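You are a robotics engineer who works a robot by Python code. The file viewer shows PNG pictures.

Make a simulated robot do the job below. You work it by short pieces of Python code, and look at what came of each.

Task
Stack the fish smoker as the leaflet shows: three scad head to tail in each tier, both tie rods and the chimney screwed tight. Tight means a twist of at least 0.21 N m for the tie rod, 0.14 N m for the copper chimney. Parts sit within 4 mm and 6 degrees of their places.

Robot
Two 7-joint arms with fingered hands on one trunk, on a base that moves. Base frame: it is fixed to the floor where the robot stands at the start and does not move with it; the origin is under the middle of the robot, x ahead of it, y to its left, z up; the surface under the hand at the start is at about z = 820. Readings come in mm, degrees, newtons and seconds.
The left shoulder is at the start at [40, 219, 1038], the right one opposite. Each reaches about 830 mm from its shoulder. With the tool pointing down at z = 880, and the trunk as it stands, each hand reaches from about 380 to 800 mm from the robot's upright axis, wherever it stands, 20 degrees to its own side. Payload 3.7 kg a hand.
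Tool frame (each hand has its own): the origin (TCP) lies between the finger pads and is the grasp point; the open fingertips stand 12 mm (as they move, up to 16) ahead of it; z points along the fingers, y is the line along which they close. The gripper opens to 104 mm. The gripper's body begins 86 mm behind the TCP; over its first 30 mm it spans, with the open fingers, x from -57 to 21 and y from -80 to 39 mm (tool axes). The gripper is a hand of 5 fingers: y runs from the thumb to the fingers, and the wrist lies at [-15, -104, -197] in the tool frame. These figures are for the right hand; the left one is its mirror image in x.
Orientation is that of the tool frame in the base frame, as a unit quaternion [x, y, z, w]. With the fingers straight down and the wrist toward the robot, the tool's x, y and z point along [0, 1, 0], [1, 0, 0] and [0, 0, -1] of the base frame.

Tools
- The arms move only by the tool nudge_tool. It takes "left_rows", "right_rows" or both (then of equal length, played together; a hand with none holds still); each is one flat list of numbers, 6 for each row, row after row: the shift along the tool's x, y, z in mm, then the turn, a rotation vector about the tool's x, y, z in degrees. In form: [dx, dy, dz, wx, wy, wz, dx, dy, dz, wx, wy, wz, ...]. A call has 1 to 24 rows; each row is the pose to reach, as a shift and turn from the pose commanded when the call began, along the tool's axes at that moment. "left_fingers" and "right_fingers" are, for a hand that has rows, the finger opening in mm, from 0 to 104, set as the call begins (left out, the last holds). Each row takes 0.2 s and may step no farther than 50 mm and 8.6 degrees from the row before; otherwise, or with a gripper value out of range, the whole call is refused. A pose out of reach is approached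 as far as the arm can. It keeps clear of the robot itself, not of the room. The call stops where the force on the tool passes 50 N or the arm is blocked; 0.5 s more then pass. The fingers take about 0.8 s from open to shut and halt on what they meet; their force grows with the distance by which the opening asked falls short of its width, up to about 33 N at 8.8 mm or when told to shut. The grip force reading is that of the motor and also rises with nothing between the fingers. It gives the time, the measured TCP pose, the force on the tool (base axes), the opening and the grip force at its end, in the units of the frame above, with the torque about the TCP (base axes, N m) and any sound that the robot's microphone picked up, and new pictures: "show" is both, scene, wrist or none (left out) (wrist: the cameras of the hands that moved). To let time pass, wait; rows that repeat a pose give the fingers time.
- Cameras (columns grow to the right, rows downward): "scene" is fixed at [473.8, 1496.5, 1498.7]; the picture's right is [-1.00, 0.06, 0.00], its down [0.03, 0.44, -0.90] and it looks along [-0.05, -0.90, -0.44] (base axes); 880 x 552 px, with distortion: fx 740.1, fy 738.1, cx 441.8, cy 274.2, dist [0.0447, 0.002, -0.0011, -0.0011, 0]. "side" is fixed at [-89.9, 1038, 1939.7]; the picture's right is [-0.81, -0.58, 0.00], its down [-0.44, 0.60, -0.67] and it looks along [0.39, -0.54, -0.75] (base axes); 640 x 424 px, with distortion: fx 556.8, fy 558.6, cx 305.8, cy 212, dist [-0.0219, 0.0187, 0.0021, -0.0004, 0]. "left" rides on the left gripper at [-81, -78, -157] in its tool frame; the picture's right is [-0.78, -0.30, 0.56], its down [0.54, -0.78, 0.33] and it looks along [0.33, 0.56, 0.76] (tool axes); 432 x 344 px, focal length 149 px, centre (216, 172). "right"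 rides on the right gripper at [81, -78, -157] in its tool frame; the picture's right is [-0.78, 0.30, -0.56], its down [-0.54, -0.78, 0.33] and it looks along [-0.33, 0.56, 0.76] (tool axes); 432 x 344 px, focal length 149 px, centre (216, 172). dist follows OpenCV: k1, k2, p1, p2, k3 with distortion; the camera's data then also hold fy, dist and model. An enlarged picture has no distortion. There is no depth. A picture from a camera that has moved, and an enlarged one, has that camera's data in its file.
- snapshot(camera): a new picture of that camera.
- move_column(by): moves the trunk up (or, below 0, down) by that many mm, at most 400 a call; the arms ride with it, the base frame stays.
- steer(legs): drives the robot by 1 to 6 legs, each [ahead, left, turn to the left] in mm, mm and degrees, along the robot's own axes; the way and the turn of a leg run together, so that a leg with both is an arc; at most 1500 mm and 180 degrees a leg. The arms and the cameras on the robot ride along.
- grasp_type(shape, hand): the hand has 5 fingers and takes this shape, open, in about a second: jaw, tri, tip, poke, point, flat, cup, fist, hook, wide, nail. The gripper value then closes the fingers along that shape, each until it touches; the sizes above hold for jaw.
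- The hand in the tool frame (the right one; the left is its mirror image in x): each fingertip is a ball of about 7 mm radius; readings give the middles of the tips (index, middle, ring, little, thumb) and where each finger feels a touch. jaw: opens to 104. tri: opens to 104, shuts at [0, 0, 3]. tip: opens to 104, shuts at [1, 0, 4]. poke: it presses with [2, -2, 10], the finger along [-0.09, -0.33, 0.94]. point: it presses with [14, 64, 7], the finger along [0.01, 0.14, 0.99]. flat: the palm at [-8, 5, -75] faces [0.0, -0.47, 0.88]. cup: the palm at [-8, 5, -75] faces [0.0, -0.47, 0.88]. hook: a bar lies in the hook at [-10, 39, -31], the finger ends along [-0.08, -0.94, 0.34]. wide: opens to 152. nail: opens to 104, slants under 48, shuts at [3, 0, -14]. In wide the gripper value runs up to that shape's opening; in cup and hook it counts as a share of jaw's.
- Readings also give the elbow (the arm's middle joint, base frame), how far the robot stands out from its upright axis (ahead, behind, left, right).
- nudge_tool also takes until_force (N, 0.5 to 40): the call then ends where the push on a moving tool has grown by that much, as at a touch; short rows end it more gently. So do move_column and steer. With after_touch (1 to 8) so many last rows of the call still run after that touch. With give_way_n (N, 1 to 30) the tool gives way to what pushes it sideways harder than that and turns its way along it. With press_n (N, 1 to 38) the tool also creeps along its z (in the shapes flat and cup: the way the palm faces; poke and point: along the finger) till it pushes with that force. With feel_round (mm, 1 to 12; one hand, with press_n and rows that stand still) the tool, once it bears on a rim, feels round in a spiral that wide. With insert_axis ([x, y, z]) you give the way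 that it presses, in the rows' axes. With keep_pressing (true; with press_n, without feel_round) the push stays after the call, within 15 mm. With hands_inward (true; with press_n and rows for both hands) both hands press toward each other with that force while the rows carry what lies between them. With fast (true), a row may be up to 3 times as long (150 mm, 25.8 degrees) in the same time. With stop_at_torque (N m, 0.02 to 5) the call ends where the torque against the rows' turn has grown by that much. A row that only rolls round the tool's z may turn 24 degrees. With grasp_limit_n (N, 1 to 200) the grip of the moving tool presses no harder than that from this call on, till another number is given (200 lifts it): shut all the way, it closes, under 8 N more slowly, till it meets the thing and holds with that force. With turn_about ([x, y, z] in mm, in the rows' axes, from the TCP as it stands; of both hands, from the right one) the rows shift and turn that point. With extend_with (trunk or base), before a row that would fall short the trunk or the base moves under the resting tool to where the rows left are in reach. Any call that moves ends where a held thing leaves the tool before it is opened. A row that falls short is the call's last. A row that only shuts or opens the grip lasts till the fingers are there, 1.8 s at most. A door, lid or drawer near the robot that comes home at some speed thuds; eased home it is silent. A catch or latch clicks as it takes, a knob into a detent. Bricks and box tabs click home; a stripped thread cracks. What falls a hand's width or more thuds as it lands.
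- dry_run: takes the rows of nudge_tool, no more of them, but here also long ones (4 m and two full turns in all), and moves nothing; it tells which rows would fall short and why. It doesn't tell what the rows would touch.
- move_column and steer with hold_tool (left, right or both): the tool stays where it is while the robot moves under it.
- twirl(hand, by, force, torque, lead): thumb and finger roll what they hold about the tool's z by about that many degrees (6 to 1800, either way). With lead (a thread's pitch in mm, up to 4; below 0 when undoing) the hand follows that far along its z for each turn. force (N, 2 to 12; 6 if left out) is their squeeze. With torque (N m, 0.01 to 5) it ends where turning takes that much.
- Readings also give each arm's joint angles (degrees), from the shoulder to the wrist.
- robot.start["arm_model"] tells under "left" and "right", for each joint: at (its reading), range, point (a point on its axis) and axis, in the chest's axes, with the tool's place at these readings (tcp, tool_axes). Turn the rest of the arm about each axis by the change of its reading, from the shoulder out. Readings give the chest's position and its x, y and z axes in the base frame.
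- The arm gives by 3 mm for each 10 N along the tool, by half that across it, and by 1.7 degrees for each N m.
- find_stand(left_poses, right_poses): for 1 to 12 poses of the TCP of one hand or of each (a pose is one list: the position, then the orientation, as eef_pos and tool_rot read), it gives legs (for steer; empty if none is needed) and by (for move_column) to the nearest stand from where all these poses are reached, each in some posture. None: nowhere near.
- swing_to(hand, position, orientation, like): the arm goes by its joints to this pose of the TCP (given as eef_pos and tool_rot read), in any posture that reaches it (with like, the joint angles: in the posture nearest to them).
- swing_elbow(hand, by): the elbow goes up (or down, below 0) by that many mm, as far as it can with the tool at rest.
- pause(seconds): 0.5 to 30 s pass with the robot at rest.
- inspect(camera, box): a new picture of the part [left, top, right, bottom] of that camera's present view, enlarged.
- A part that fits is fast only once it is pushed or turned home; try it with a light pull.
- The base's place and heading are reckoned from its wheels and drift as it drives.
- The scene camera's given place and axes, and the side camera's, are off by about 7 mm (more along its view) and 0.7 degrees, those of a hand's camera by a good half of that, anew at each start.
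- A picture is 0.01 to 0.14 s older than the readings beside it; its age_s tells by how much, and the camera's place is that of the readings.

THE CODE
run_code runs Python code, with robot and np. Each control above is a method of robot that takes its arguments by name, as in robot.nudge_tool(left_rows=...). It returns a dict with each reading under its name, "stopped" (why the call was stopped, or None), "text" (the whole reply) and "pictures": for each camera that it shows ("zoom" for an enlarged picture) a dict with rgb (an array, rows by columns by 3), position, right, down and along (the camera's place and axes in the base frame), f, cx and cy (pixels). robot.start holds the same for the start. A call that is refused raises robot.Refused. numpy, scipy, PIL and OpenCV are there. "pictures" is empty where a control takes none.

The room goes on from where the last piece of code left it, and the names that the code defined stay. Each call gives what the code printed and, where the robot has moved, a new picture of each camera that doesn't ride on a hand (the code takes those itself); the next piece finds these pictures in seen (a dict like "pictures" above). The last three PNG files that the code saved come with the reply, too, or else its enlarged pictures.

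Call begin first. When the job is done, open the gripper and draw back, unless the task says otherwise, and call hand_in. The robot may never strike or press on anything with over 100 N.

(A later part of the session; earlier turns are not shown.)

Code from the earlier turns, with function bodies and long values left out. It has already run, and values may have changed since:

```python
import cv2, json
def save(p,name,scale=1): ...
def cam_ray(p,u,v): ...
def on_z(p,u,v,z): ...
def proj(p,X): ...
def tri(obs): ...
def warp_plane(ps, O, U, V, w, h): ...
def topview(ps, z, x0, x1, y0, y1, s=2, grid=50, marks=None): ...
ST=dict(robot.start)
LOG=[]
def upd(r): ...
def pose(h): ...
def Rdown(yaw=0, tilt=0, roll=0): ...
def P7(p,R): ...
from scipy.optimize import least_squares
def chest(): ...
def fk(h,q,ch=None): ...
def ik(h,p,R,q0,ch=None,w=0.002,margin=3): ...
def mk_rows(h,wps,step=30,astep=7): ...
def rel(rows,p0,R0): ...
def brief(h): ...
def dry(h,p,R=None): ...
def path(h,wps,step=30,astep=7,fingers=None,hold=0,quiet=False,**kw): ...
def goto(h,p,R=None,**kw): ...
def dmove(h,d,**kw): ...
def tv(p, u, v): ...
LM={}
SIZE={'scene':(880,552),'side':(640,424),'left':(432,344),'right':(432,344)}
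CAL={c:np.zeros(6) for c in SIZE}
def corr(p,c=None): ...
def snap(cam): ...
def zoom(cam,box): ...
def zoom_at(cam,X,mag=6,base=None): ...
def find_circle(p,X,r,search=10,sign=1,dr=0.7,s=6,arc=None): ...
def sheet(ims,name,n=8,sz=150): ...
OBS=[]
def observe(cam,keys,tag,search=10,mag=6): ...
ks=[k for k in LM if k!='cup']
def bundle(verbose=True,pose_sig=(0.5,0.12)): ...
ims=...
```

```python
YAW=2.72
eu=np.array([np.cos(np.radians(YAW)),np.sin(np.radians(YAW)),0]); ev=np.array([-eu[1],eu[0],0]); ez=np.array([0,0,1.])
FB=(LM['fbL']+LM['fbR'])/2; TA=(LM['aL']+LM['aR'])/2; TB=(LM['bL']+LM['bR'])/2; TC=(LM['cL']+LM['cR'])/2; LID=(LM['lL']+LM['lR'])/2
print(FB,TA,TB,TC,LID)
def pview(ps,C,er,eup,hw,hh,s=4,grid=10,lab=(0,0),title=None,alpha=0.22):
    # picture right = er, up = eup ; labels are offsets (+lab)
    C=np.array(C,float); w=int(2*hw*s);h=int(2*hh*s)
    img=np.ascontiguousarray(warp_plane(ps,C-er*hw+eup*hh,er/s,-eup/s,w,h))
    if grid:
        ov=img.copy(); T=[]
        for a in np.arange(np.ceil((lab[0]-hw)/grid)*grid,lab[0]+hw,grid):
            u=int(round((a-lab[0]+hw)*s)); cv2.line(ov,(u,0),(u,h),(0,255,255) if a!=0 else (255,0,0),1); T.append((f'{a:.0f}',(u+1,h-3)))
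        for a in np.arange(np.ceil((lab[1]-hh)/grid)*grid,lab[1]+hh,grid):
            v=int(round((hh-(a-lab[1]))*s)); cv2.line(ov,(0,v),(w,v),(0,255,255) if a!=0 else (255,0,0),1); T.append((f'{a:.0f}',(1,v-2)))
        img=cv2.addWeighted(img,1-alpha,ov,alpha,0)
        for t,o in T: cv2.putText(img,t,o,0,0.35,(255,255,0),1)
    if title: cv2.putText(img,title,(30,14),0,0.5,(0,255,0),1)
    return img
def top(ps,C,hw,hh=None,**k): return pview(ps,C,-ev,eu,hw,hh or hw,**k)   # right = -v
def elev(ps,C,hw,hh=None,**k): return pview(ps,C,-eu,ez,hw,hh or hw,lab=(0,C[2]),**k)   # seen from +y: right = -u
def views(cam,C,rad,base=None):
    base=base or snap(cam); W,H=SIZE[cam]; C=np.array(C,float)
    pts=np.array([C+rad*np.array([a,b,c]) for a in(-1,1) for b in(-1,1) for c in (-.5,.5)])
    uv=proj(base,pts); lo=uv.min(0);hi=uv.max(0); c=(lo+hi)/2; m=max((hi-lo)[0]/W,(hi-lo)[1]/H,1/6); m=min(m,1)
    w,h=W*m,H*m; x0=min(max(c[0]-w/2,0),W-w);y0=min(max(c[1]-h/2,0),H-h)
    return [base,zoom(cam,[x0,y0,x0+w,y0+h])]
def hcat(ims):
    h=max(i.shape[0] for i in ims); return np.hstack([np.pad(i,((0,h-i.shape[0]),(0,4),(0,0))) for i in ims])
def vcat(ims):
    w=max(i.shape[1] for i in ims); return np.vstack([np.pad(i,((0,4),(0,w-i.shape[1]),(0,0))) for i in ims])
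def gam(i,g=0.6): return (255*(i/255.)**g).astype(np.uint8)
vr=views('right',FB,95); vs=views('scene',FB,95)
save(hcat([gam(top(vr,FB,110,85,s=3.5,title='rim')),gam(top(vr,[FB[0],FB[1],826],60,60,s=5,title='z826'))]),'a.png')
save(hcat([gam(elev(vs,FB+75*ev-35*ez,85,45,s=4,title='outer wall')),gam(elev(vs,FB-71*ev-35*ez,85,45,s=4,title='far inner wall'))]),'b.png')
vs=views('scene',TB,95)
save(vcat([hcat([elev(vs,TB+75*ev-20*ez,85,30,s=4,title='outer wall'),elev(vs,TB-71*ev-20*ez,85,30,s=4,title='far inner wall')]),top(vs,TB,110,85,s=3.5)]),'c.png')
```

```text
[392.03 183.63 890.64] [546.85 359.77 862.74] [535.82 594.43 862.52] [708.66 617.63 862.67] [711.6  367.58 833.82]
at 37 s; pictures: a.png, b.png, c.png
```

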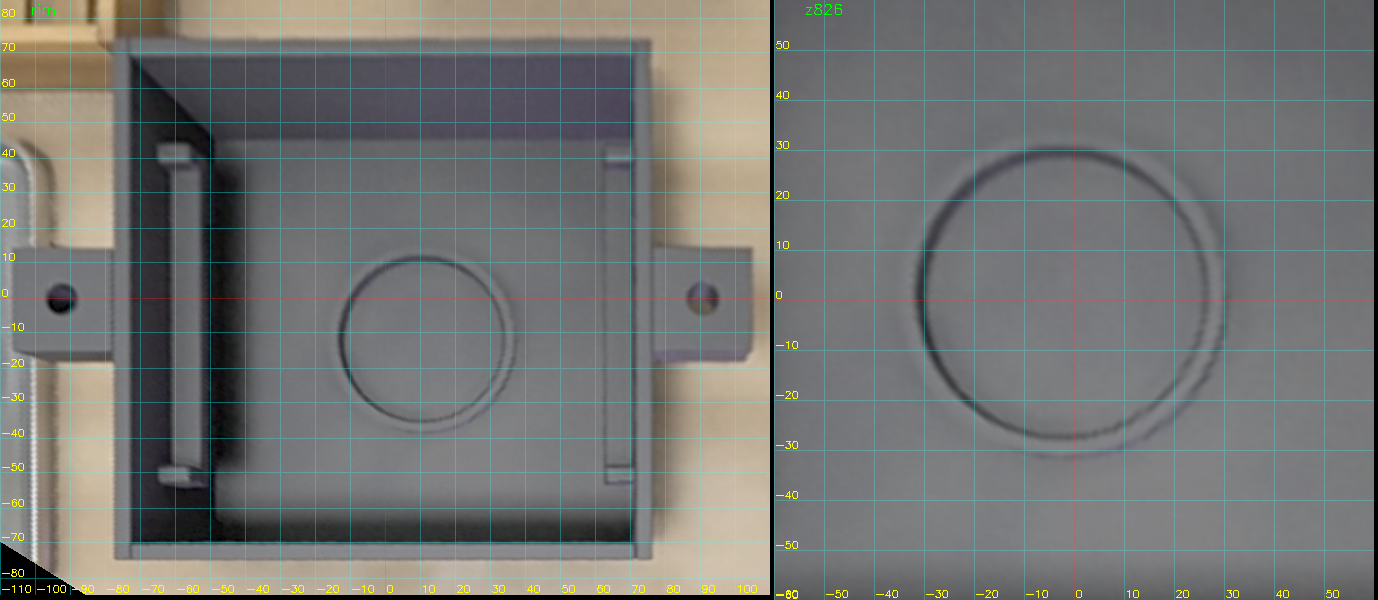

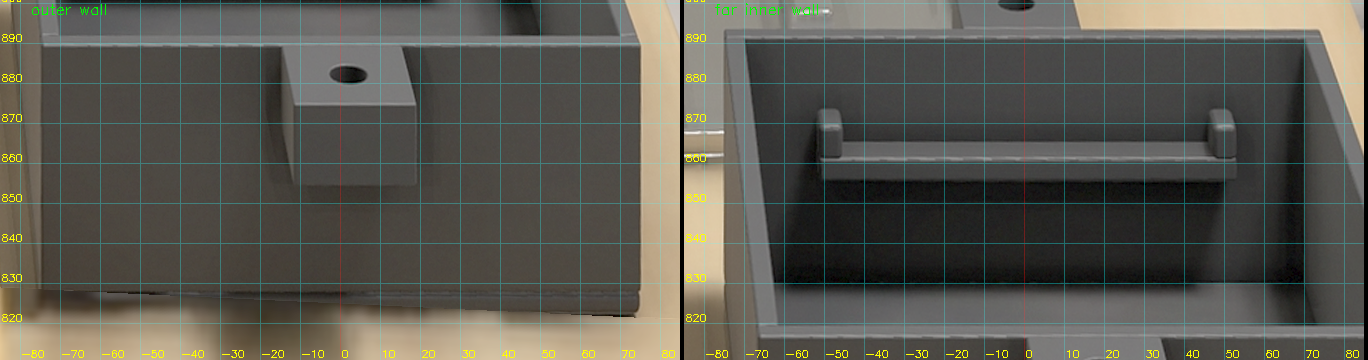

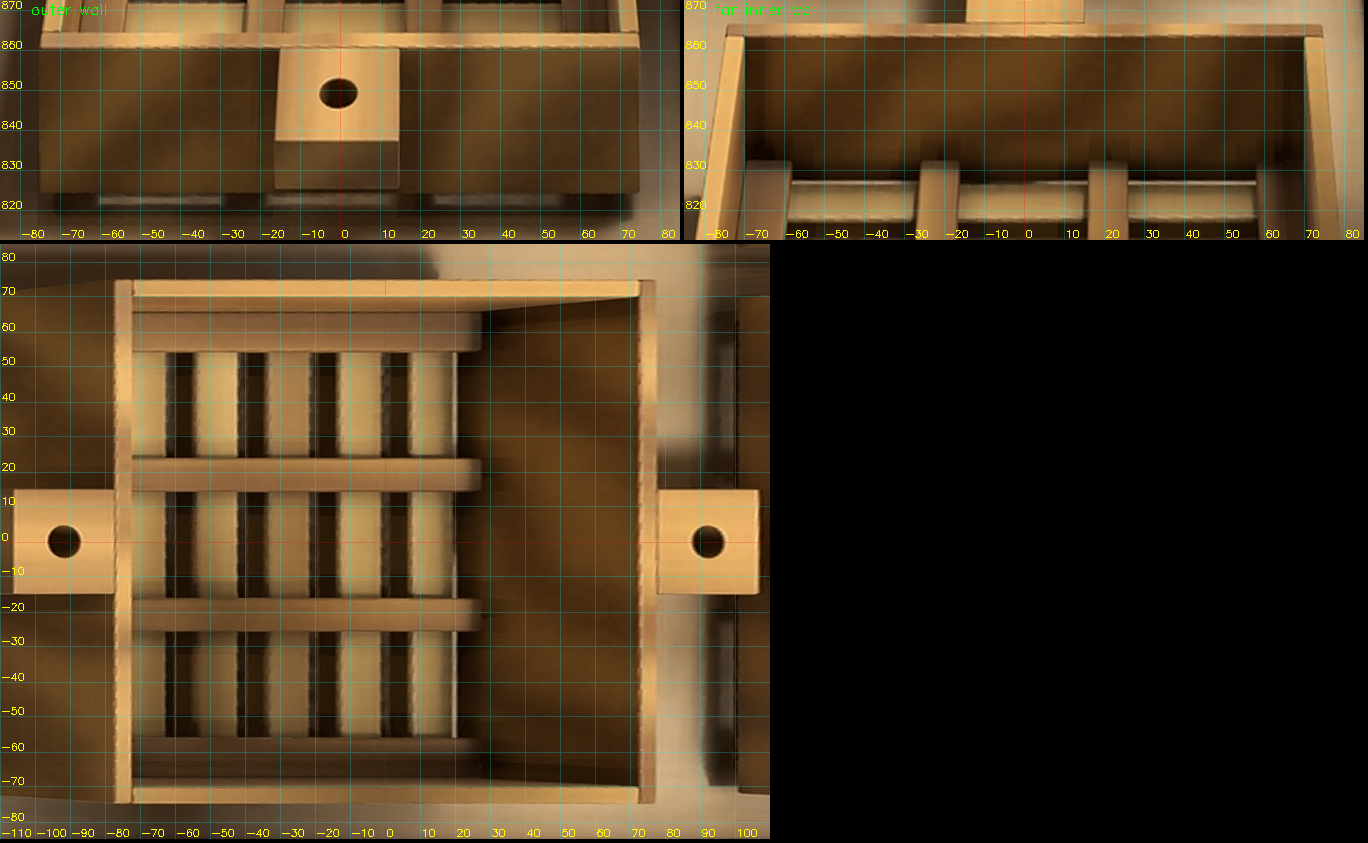

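```python
goto('right',[400,-110,1010],Rdown(-5),hold=2)
goto('left',[330,560,1120],Rdown(0),hold=2)
def multi(C,rad,cams=('scene','side','right'),s=5,hw=None,title=''):
    out=[]
    for c in cams: out.append(top(views(c,C,rad),C,hw or rad,s=s,title=title+' '+c))
    return hcat(out)
save(vcat([multi(np.array([562,-22,845.]),40,title='cup'),multi(np.array([487,-165,828.]),40,title='cuplid')]),'a.png')
save(vcat([multi(np.array([447,-35,830.]),80,s=2.8,title='tray'),multi(np.array([352,35,845.]),40,title='cap')]),'b.png')
```

```text
right p=[ 399.  -109.3 1010.6] yaw=-4.9 z=[-0.0, -0.003, -1.0] F=[0.3, 0.2, 0.9] T=[0.01, -0.01, 0.01] w=104.0 gf=0.1 q=[127, 40, -93, 124, 88, -90, 88]
left p=[ 328.5  559.7 1120.5] yaw=-0.0 z=[0.003, 0.006, -1.0] F=[-0.2, -0.6, 0.6] T=[0.0, 0.04, 0.02] w=103.7 gf=0.1 q=[12, 97, 39, 82, 94, -104, -4]
at 40 s; pictures: scene, side, a.png, b.png
```

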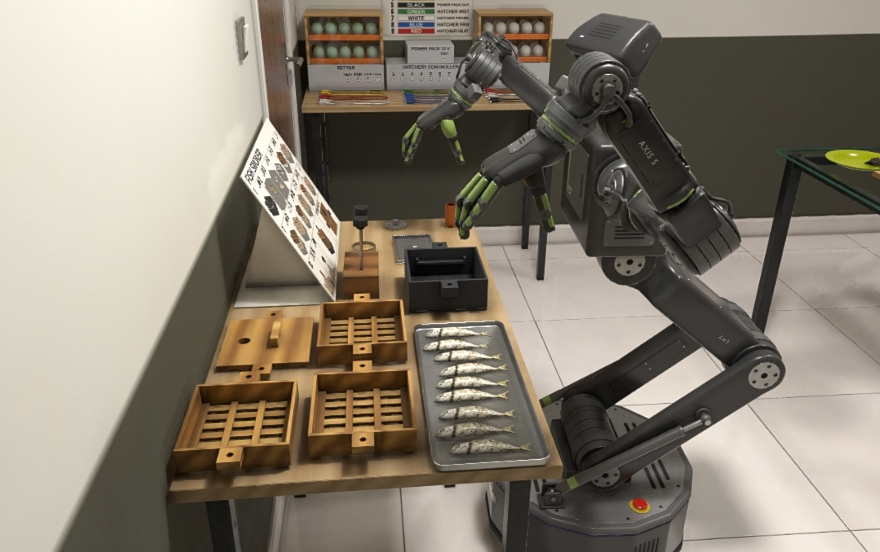

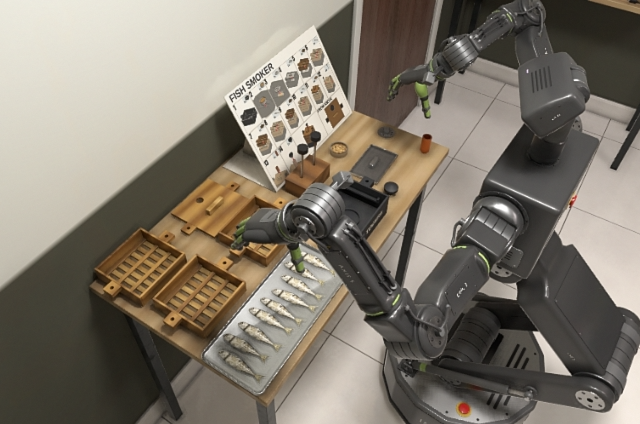

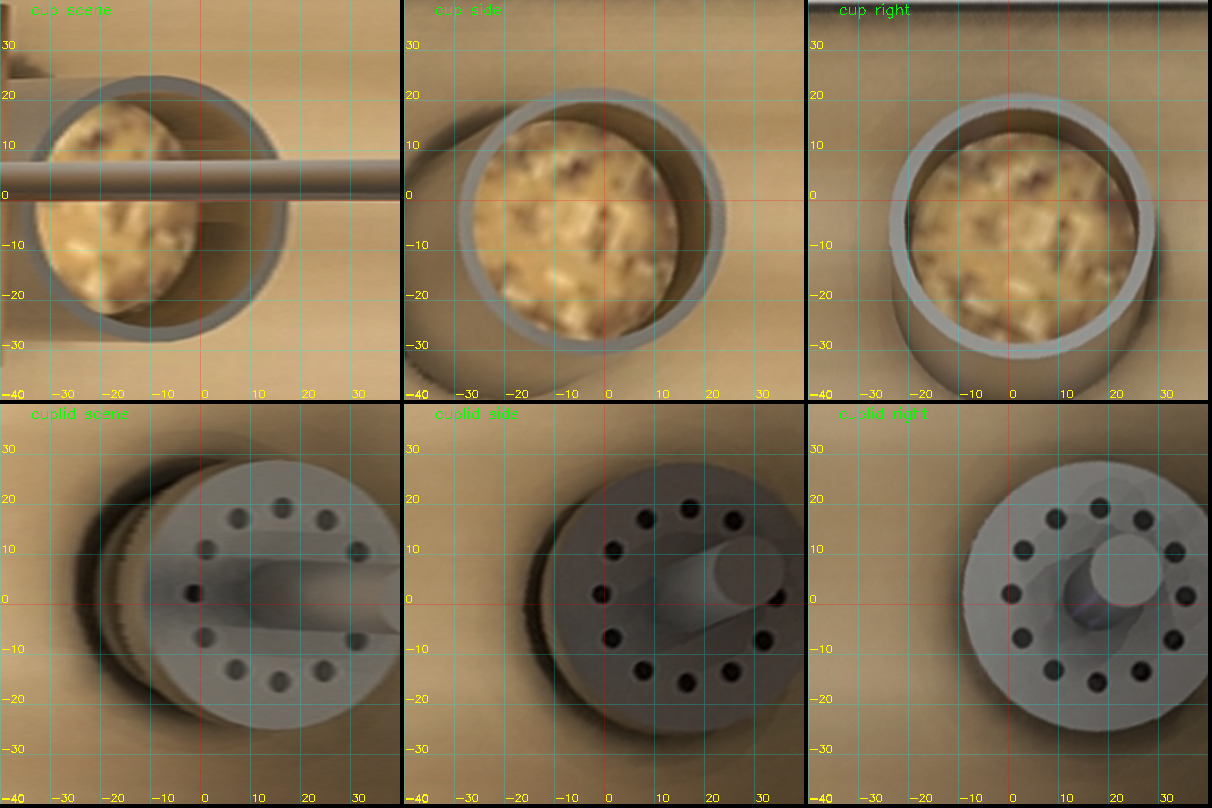

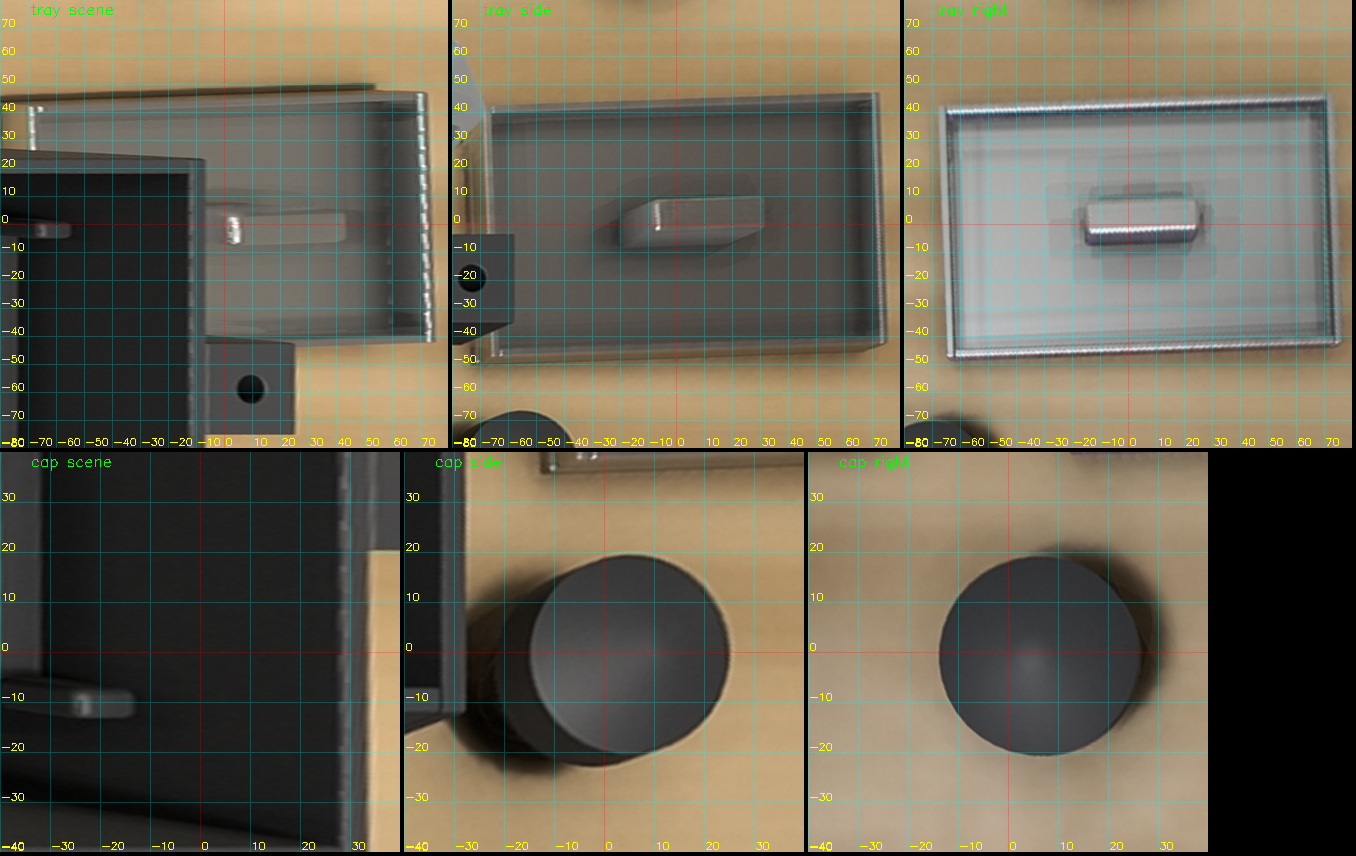

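```python
def tri_top(C,picks):
    obs=[]
    for p,a,b in picks:
        X=np.array(C,float)-ev*a+eu*b; uv=proj(p,X); obs.append((p,uv[0],uv[1]))
    return tri(obs)
sc,sd,rr=snap('scene'),snap('side'),snap('right')
CUP,e=tri_top([562,-22,845.],[(sc,-9,-1.6),(sd,-2.4,-4),(rr,2.9,-5)]);print('cup rim',CUP,e)
CLD,e=tri_top([487,-165,828.],[(sc,16,2),(sd,17,1.8),(rr,18,1.8)]);print('cuplid disc',CLD,e)
CLK,e=tri_top([487,-165,828.],[(sd,29,6.5),(rr,23.7,6.7),(sc,43,1.5)]);print('cuplid knob',CLK,e)
TRH,e=tri_top([447,-35,830.],[(sc,22,-1.5),(sd,12,4),(rr,5,4)]);print('tray handle',TRH,e)
print('tray corners',tri_top([447,-35,830.],[(sc,72,47),(sd,72.5,46.7),(rr,73,46.5)]),tri_top([447,-35,830.],[(sc,75,-42),(sd,75.3,-42.5),(rr,76,-43)]),tri_top([447,-35,830.],[(sd,-65,-47),(rr,-64.5,-48)]))
CAP,e=tri_top([352,35,845.],[(sd,5,-.4),(rr,6.3,-.8)]);print('cap',CAP,e)
CH=LM['chim']
save(vcat([multi(np.array([560,165,985.]),35,title='rod1'),multi(np.array([562,105,985.]),35,title='rod2')]),'a.png')
v=views('scene',[560,140,915],90)
ims=[elev(v,np.array([560,165,915.]),45,100,s=4),elev(views('scene',CH-30*ez,40),CH-30*ez,30,40,s=8),elev(views('scene',CLD,40),CLD,35,25,s=8)]
save(hcat(ims),'b.png')
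vs=views('side',CAP-10*ez,30); d=CAP-vs[0]['position']; d[2]=0; d/=np.linalg.norm(d); er=np.cross(d,ez)
save(hcat([gam(pview(vs,CAP-10*ez,er,ez,35,35,s=8,lab=(0,CAP[2]-10))),pview(views('side',CH-30*ez,40),CH-30*ez,er,ez,35,45,s=8,lab=(0,CH[2]-30))]),'c.png')
```

```text
cup rim [560.87 -25.13 839.7 ] [0.2, 0.2, 0.1]
cuplid disc [ 489.98 -183.13  827.11] [0.2, 0.2, 0.2]
cuplid knob [ 490.15 -183.52  837.45] [0.3, 0.1, 0.2]
tray handle [447.57 -39.06 838.05] [0.8, 0.1, 0.7]
tray corners (array([ 497.33, -105.85,  829.43]), [0.1, 0.1, 0.1]) (array([ 408.28, -113.12,  829.32]), [0.3, 0.2, 0.5]) (array([396.59,  27.33, 829.6 ]), [0.5, 0.5])
cap [351.92  28.93 843.93] [0.4, 0.4]
at 40 s; pictures: a.png, b.png, c.png
```

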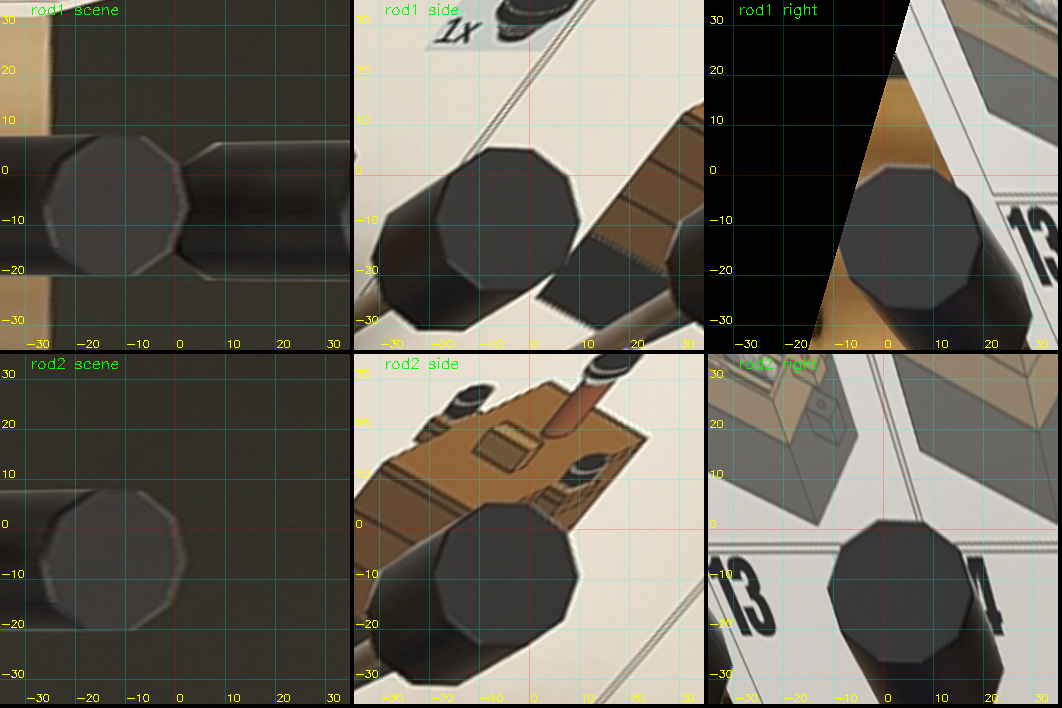

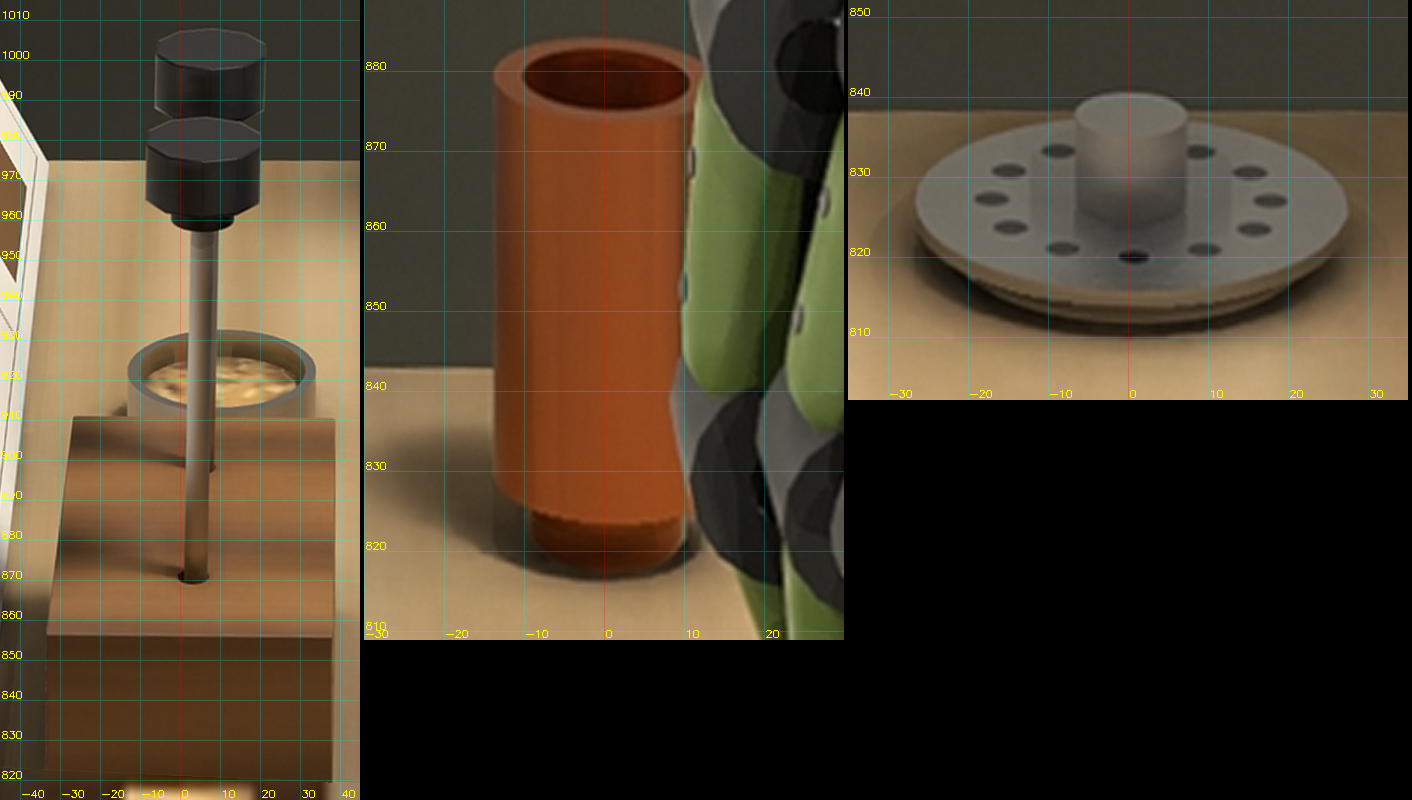

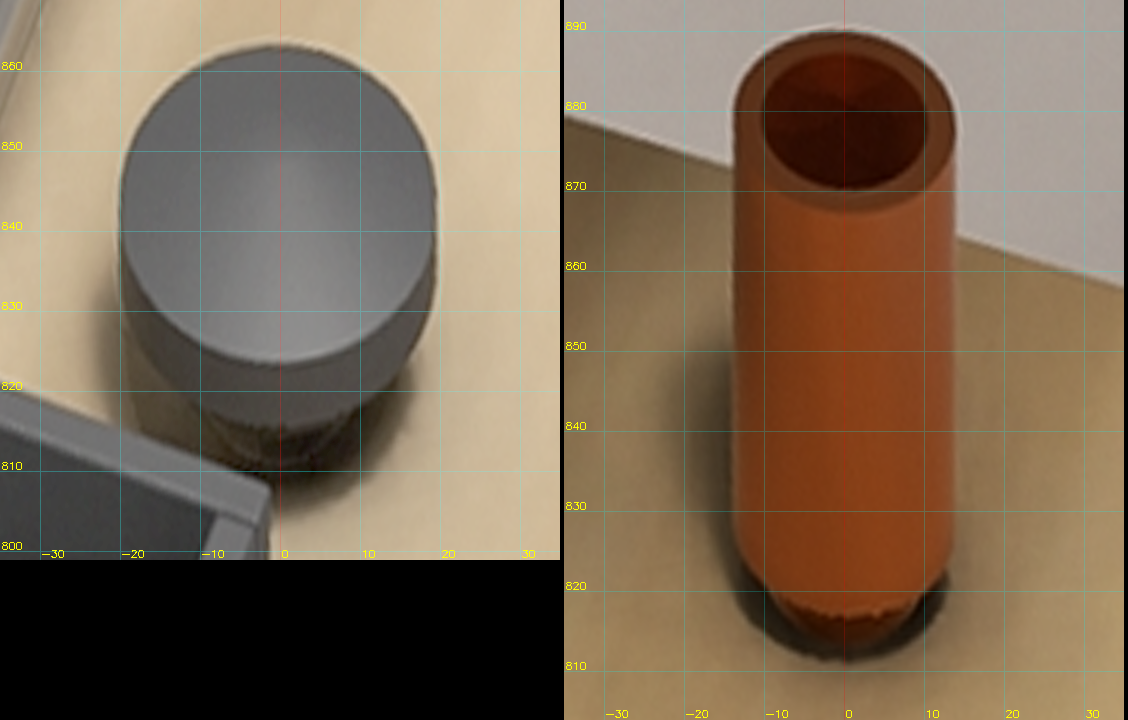

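```python
def fingers(h,w,n=5,**kw):
    r=upd(robot.nudge_tool(**{h+'_rows':[0.]*6*n,h+'_fingers':float(w)},**kw))
    if r['stopped']: print('STOPPED',r['stopped'])
    return r
def shape(h,s):
    return upd(robot.grasp_type(shape=s,hand=h))
def handview(h,cam='scene',s=3,hw=75,hh=65,title=''):
    p,R=pose(h); M=R.as_matrix(); C=p-M[:,2]*45
    return pview(views(cam,C,hw),C,-M[:,1],-M[:,2],hw,hh,s=s,lab=(0,45),title=title)
ims=[]
for s_ in ['jaw','tri','tip','nail']:
    shape('left',s_)
    for w in (36,8):
        r=fingers('left',w)
        print(s_,w,ST['left_gripper_width'],ST['left_fingertips'])
        ims.append(handview('left',title=f'{s_} {w}'))
save(vcat([hcat(ims[0:3]),hcat(ims[3:6]),hcat(ims[6:])]),'a.png')
print(r['text'])
```

```text
jaw 36 36.6 [[-6.0, 25.3, 3.5], [11.4, 24.8, 4.0], [26.6, 25.9, 0.1], [43.4, 27.8, -12.7], [0.4, -25.9, 3.4]]
jaw 8 10.0 [[-5.8, 10.8, 4.5], [10.7, 11.0, 3.0], [27.1, 12.0, 0.8], [42.3, 11.9, -12.4], [0.5, -12.2, 3.1]]
tri 36 35.3 [[-8.0, 25.0, 3.4], [9.5, 24.7, 3.3], [25.3, -7.3, -55.1], [36.2, -8.0, -61.9], [-0.2, -26.3, 3.2]]
tri 8 8.3 [[-9.2, 11.6, 4.4], [9.5, 11.3, 4.4], [25.3, -7.3, -55.1], [36.2, -8.0, -61.9], [0.2, -12.1, 3.8]]
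tip 36 34.2 [[0.3, 25.4, 4.1], [9.5, -3.5, -47.2], [25.3, -7.3, -55.1], [36.2, -8.0, -61.9], [0.8, -26.2, 3.0]]
tip 8 8.3 [[-0.6, 11.0, 4.1], [9.5, -3.5, -47.2], [25.3, -7.3, -55.1], [36.8, -7.5, -62.2], [-0.4, -11.3, 3.3]]
nail 36 36.0 [[-2.7, 24.8, -14.1], [9.5, -3.5, -47.2], [25.8, -6.8, -55.6], [36.5, -8.0, -61.0], [-1.4, -26.1, -15.0]]
nail 8 6.8 [[-4.1, 11.5, -12.7], [9.5, -3.5, -47.2], [25.8, -6.8, -55.6], [37.0, -8.9, -61.5], [-2.6, -11.9, -14.4]]
time_s: 60.2
left_eef_pos: [329.9, 560.4, 1122.5]
left_tool_rot: [0.707, 0.707, 0.003, -0.001]
left_wrist_force: [0.6, -1.1, 0.8]
left_mean force: [0.07, 0.16, 0.05]
left_wrist_torque: [0.02, 0.0, -0.02]
left_gripper_width: 6.8
left_finger_force: 0.0
left_shape: nail
left_fingertips: [[-4.1, 11.5, -12.7], [9.5, -3.5, -47.2], [25.8, -6.8, -55.6], [37.0, -8.9, -61.5], [-2.6, -11.9, -14.4]]
left_joint angles: [11.5, 97.2, 39.1, 81.4, 94.3, -104.2, -4.5]
left_elbow: [44.7, 531.4, 1094.1]
right_eef_pos: [398.8, -109.5, 1010.7]
right_tool_rot: [0.737, 0.676, -0.001, 0.001]
right_wrist_force: [0.2, 0.1, 0.0]
right_mean force: [-0.17, -0.04, 0.08]
right_wrist_torque: [-0.02, 0.03, 0.01]
right_gripper_width: 104.0
right_finger_force: 0.0
right_shape: jaw
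right_fingertips: [[6.6, 57.2, 2.9], [-11.6, 59.7, 3.9], [-27.9, 58.7, -0.6], [-43.5, 56.6, -19.6], [0.2, -58.3, 2.4]]
right_joint angles: [126.9, 39.7, -93.4, 124.2, 87.7, -90.1, 88.4]
right_elbow: [245.1, -404.5, 1190.0]
left joints allow a turn about the tool's z of: [60.0, -140.0]
trunk travel left (down, up): [-275.0, 196.0]
robot x, y, heading: [4.0, 0.6, 0.2]
stands out: [475.0, 410.0, 623.0, 468.0]
chest position: [0.5, 0.3, 1037.4]
chest axes: [[1.0, 0.0, -0.0002], [0.0, 1.0, -0.0016], [0.0002, 0.0016, 1.0]]
at 60 s; pictures: scene, side, a.png
```

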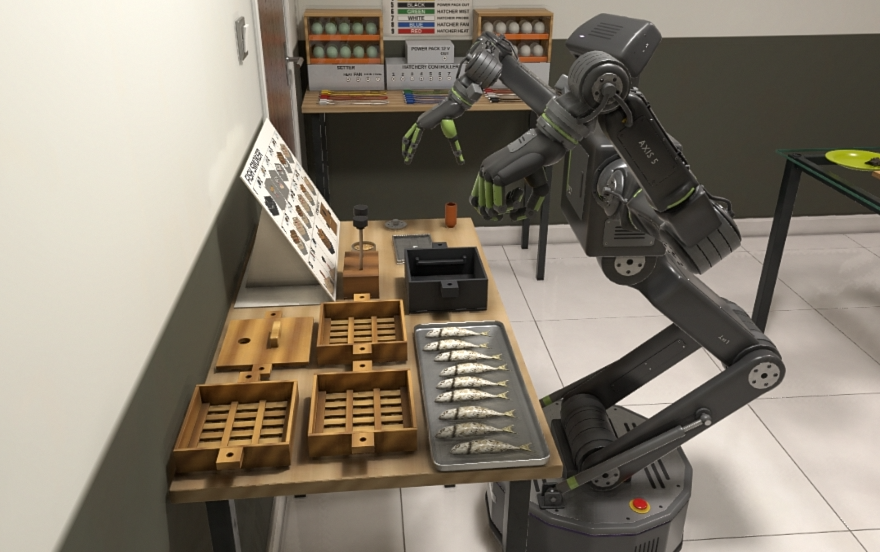

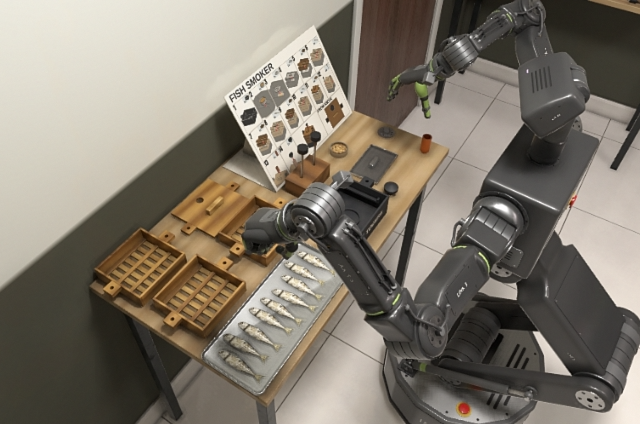

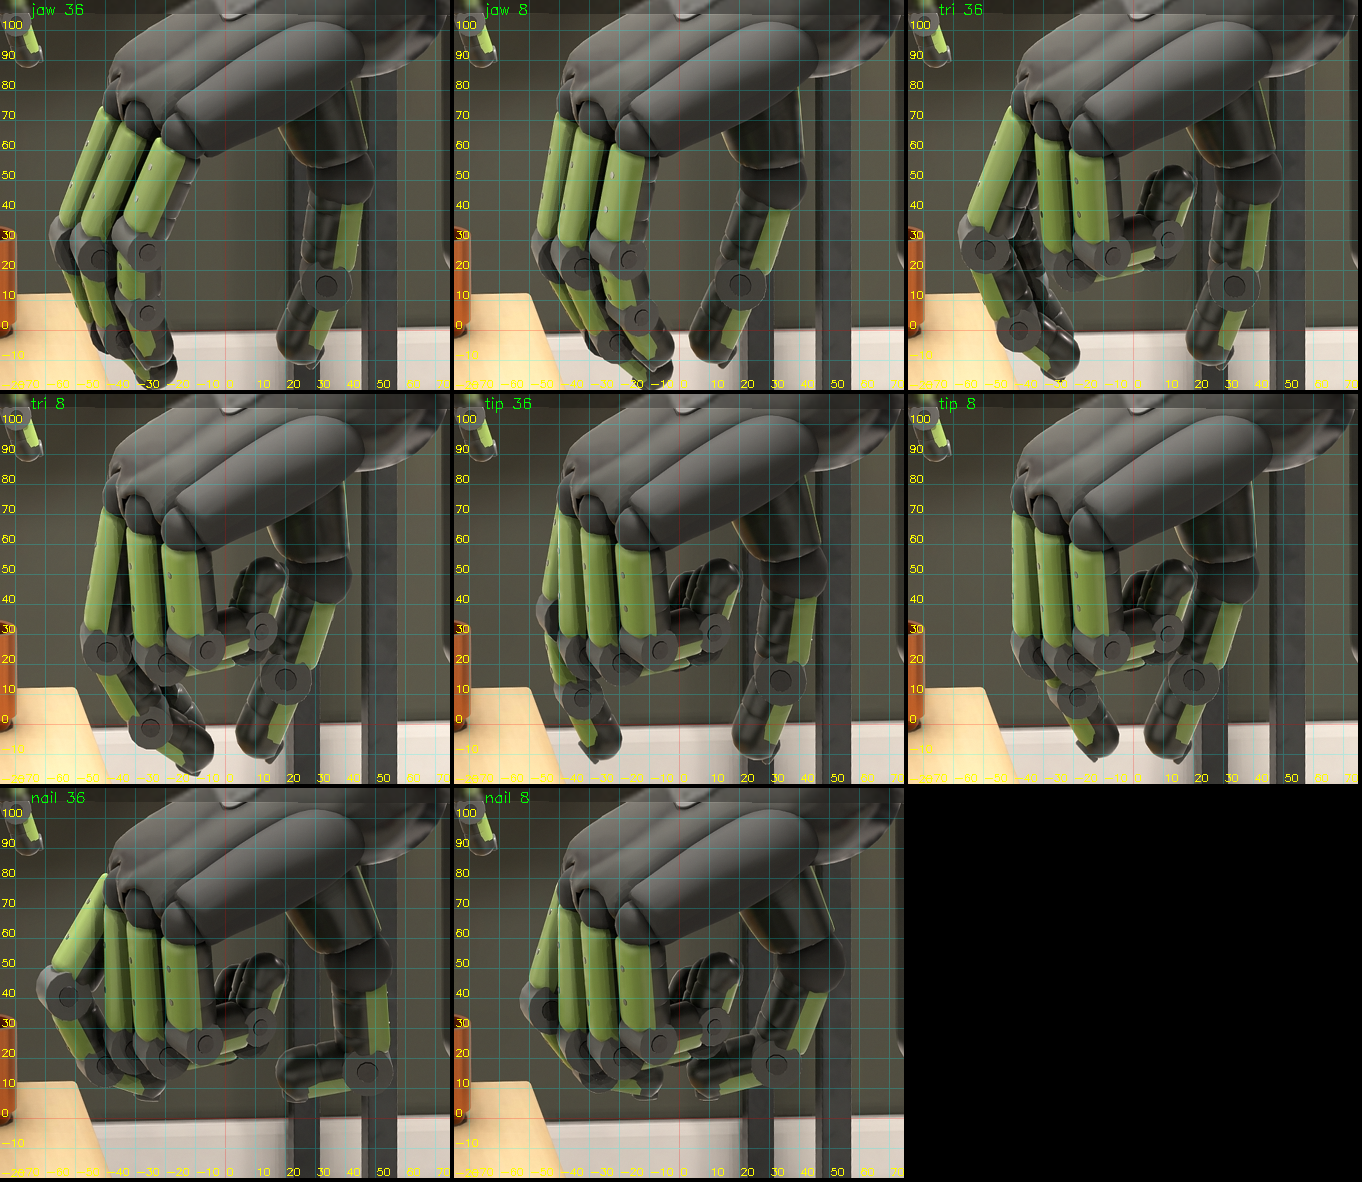

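```python
shape('left','jaw')
shape('right','tri'); fingers('right',68)
Rc=Rdown(YAW+45)
print(dry('right',[CUP[0],CUP[1],838],Rc))
print(dry('right',[FB[0],FB[1],846],Rc))
path('right',[([480,-60,980],Rc),([CUP[0],CUP[1],900],Rc)],hold=2)
goto('right',[CUP[0],CUP[1],865],Rc,step=10,hold=2)
print(ST['right_fingertips'])
def look(h,C,rad=60,name='a.png',cams=('scene','side'),sc_=1):
    ims=[]
    for c in cams:
        ims.append(views(c,C,rad)[1]['rgb'])
    if h: ims.append(views(h,C,rad)[1]['rgb'])
    ims=[cv2.resize(np.asarray(i).astype(np.uint8),(int(i.shape[1]*420/i.shape[0]),420),interpolation=cv2.INTER_AREA if i.shape[0]>420 else cv2.INTER_CUBIC) for i in ims]
    save(hcat(ims),name,sc_)
look('right',CUP)
```

```text
every row is in reach
right fingertips at the last pose, as now bent (base frame): [[583.0, 11.0, 834.0], [596.0, -1.0, 834.0], [576.0, -48.0, 893.0], [583.0, -56.0, 900.0], [534.0, -57.0, 835.0]]
every row is in reach
right fingertips at the last pose, as now bent (base frame): [[415.0, 220.0, 842.0], [428.0, 208.0, 842.0], [407.0, 161.0, 901.0], [415.0, 153.0, 908.0], [365.0, 152.0, 843.0]]
right p=[563.2 -25.8 899.4] yaw=47.7 z=[0.001, -0.003, -1.0] F=[-0.2, -0.3, -0.8] T=[0.03, -0.02, 0.06] w=67.5 gf=0.1 q=[100, 28, -93, 85, 92, -56, 11]
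right p=[559.3 -25.8 864.6] yaw=47.7 z=[0.001, -0.003, -1.0] F=[-0.4, 0.3, 0.2] T=[0.02, 0.04, 0.02] w=67.5 gf=0.0 q=[96, 28, -94, 86, 88, -52, 13]
[[9.3, 40.8, 4.5], [-8.5, 41.2, 3.9], [-24.6, -6.9, -55.0], [-36.2, -7.8, -62.7], [0.2, -41.8, 2.3]]
at 72 s; pictures: scene, side, a.png
```

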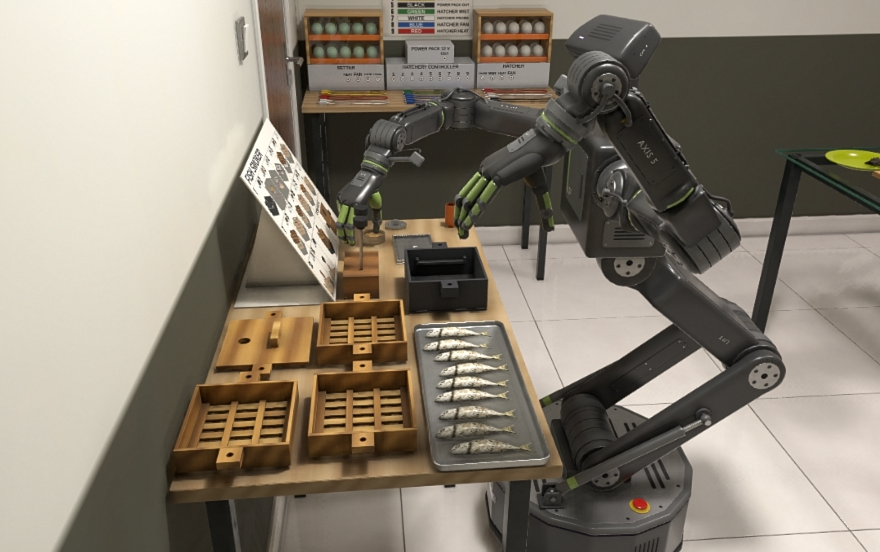

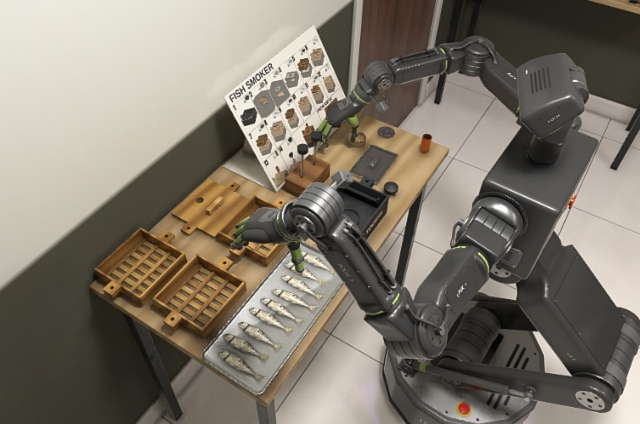

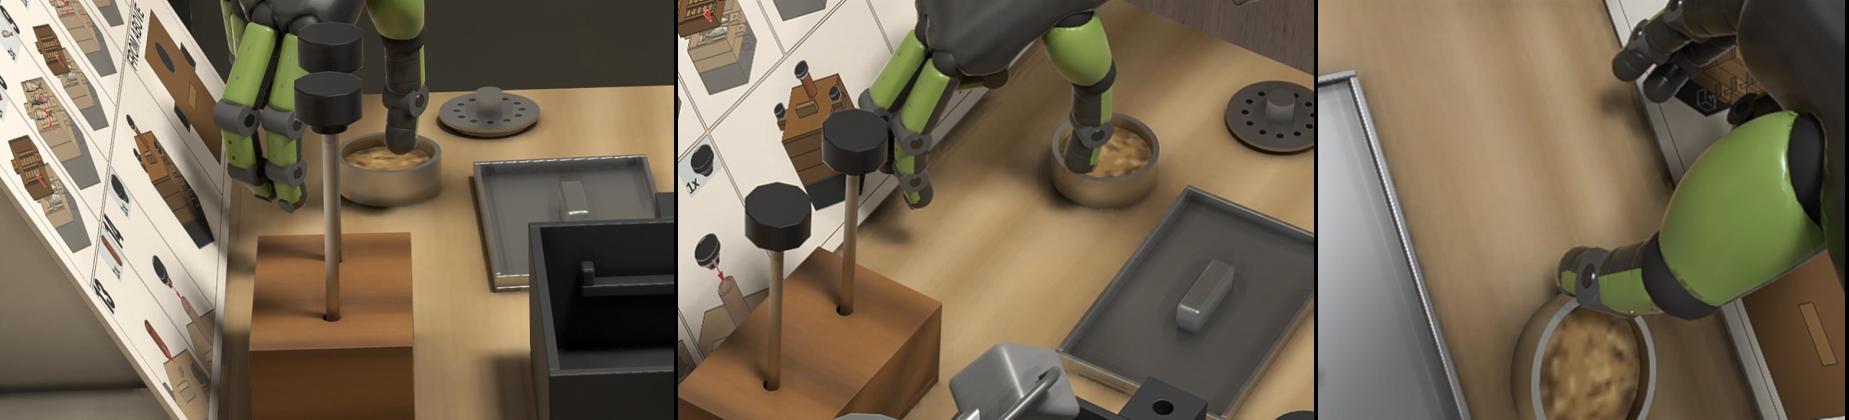

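```python
for t in LOG[-2:]: print(t,'\n')
def tips(h):
    p,R=pose(h); return p+R.apply(np.array(ST[h+'_fingertips'],float))
print(tips('right'))
C=np.array([540,-65,839.7])
ims=[]
for c in ('scene','side','right'):
    v=views(c,C,70); ims.append(top(v,C,70,s=3,title=c))
save(hcat(ims),'a.png')
ims=[]
for c in ('scene','side'):
    v=views(c,[560,-25,860],70)[1]; im=np.ascontiguousarray(v['rgb']).astype(np.uint8).copy()
    for u in proj(v,tips('right')): cv2.circle(im,(int(u[0]),int(u[1])),4,(255,0,0),-1)
    th=np.linspace(0,6.28,50); 
    for u in proj(v,CUP+26.7*np.c_[np.cos(th),np.sin(th),0*th]): cv2.circle(im,(int(u[0]),int(u[1])),1,(0,255,255),-1)
    ims.append(im)
save(hcat(ims),'b.png')
```

```text
time_s: 67.9
left_eef_pos: [330.4, 560.0, 1122.7]
left_tool_rot: [0.707, 0.707, 0.003, -0.001]
left_wrist_force: [0.3, -0.4, -0.3]
left_mean force: [-0.64, 0.23, 0.17]
left_wrist_torque: [0.0, 0.0, -0.01]
left_gripper_width: 96.5
left_finger_force: 0.0
left_shape: jaw
left_fingertips: [[-6.0, 58.2, 2.5], [11.2, 59.5, 3.7], [26.7, 60.0, -0.1], [43.0, 57.3, -18.8], [0.0, -60.0, 1.1]]
left_joint angles: [11.4, 97.7, 39.2, 81.1, 94.7, -104.1, -4.5]
left_elbow: [44.8, 532.2, 1093.9]
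right_eef_pos: [563.2, -25.8, 899.4]
right_tool_rot: [0.361, 0.933, -0.001, 0.001]
right_wrist_force: [-0.2, -0.3, -0.8]
right_mean force: [0.37, 0.5, -0.01]
right_wrist_torque: [0.03, -0.02, 0.06]
right_gripper_width: 67.5
right_finger_force: 0.1
right_shape: tri
right_fingertips: [[9.3, 40.8, 4.5], [-8.5, 41.2, 3.9], [-24.6, -6.9, -55.0], [-36.2, -7.8, -62.7], [0.2, -41.8, 2.3]]
right_joint angles: [99.7, 27.9, -93.2, 84.9, 91.7, -55.5, 11.2]
right_elbow: [325.2, -348.9, 1082.5]
right joints allow a turn about the tool's z of: [140.0, -80.0]
trunk travel left (down, up): [-275.0, 196.0]
robot x, y, heading: [4.0, 0.6, 0.2]
stands out: [624.0, 410.0, 622.0, 415.0]
chest position: [1.3, 3.5, 1034.9]
chest axes: [[1.0, 0.0, -0.0008], [0.0, 1.0, -0.0017], [0.0008, 0.0017, 1.0]] 

time_s: 69.6
left_eef_pos: [330.9, 561.7, 1122.1]
left_tool_rot: [0.707, 0.707, 0.003, -0.001]
left_wrist_force: [0.0, 0.4, 0.6]
left_mean force: [0.25, -0.24, 0.41]
left_wrist_torque: [0.03, -0.03, 0.01]
left_gripper_width: 96.5
left_finger_force: 0.1
left_shape: jaw
left_fingertips: [[-6.0, 58.2, 2.5], [11.2, 59.5, 3.7], [26.7, 60.0, -0.1], [43.0, 57.3, -18.8], [0.0, -60.0, 1.1]]
left_joint angles: [11.3, 97.7, 39.1, 81.1, 94.7, -104.1, -4.5]
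left_elbow: [44.8, 532.2, 1093.9]
right_eef_pos: [559.3, -25.8, 864.6]
right_tool_rot: [0.361, 0.933, -0.001, 0.001]
right_wrist_force: [-0.4, 0.3, 0.2]
right_mean force: [-0.12, -0.03, 0.04]
right_wrist_torque: [0.02, 0.04, 0.02]
right_gripper_width: 67.5
right_finger_force: 0.0
right_shape: tri
right_fingertips: [[9.3, 40.8, 4.5], [-8.5, 41.2, 3.9], [-24.6, -6.9, -55.0], [-36.2, -7.8, -62.7], [0.2, -41.8, 2.3]]
right_joint angles: [96.4, 28.3, -94.5, 86.5, 87.9, -52.5, 13.0]
right_elbow: [329.3, -351.0, 1067.3]
right joints allow a turn about the tool's z of: [150.0, -80.0]
trunk travel left (down, up): [-275.0, 196.0]
robot x, y, heading: [4.0, 0.6, 0.2]
stands out: [621.0, 410.0, 623.0, 417.0]
chest position: [1.5, 3.7, 1034.8]
chest axes: [[1.0, 0.0, -0.001], [0.0, 1.0, -0.0019], [0.001, 0.0019, 1.0]] 

[[579.89  10.62 860.03]
 [593.32  -1.06 860.67]
 [572.79 -47.32 919.67]
 [580.75 -55.77 927.4 ]
 [531.02 -56.59 862.35]]
at 78 s; pictures: a.png, b.png
```

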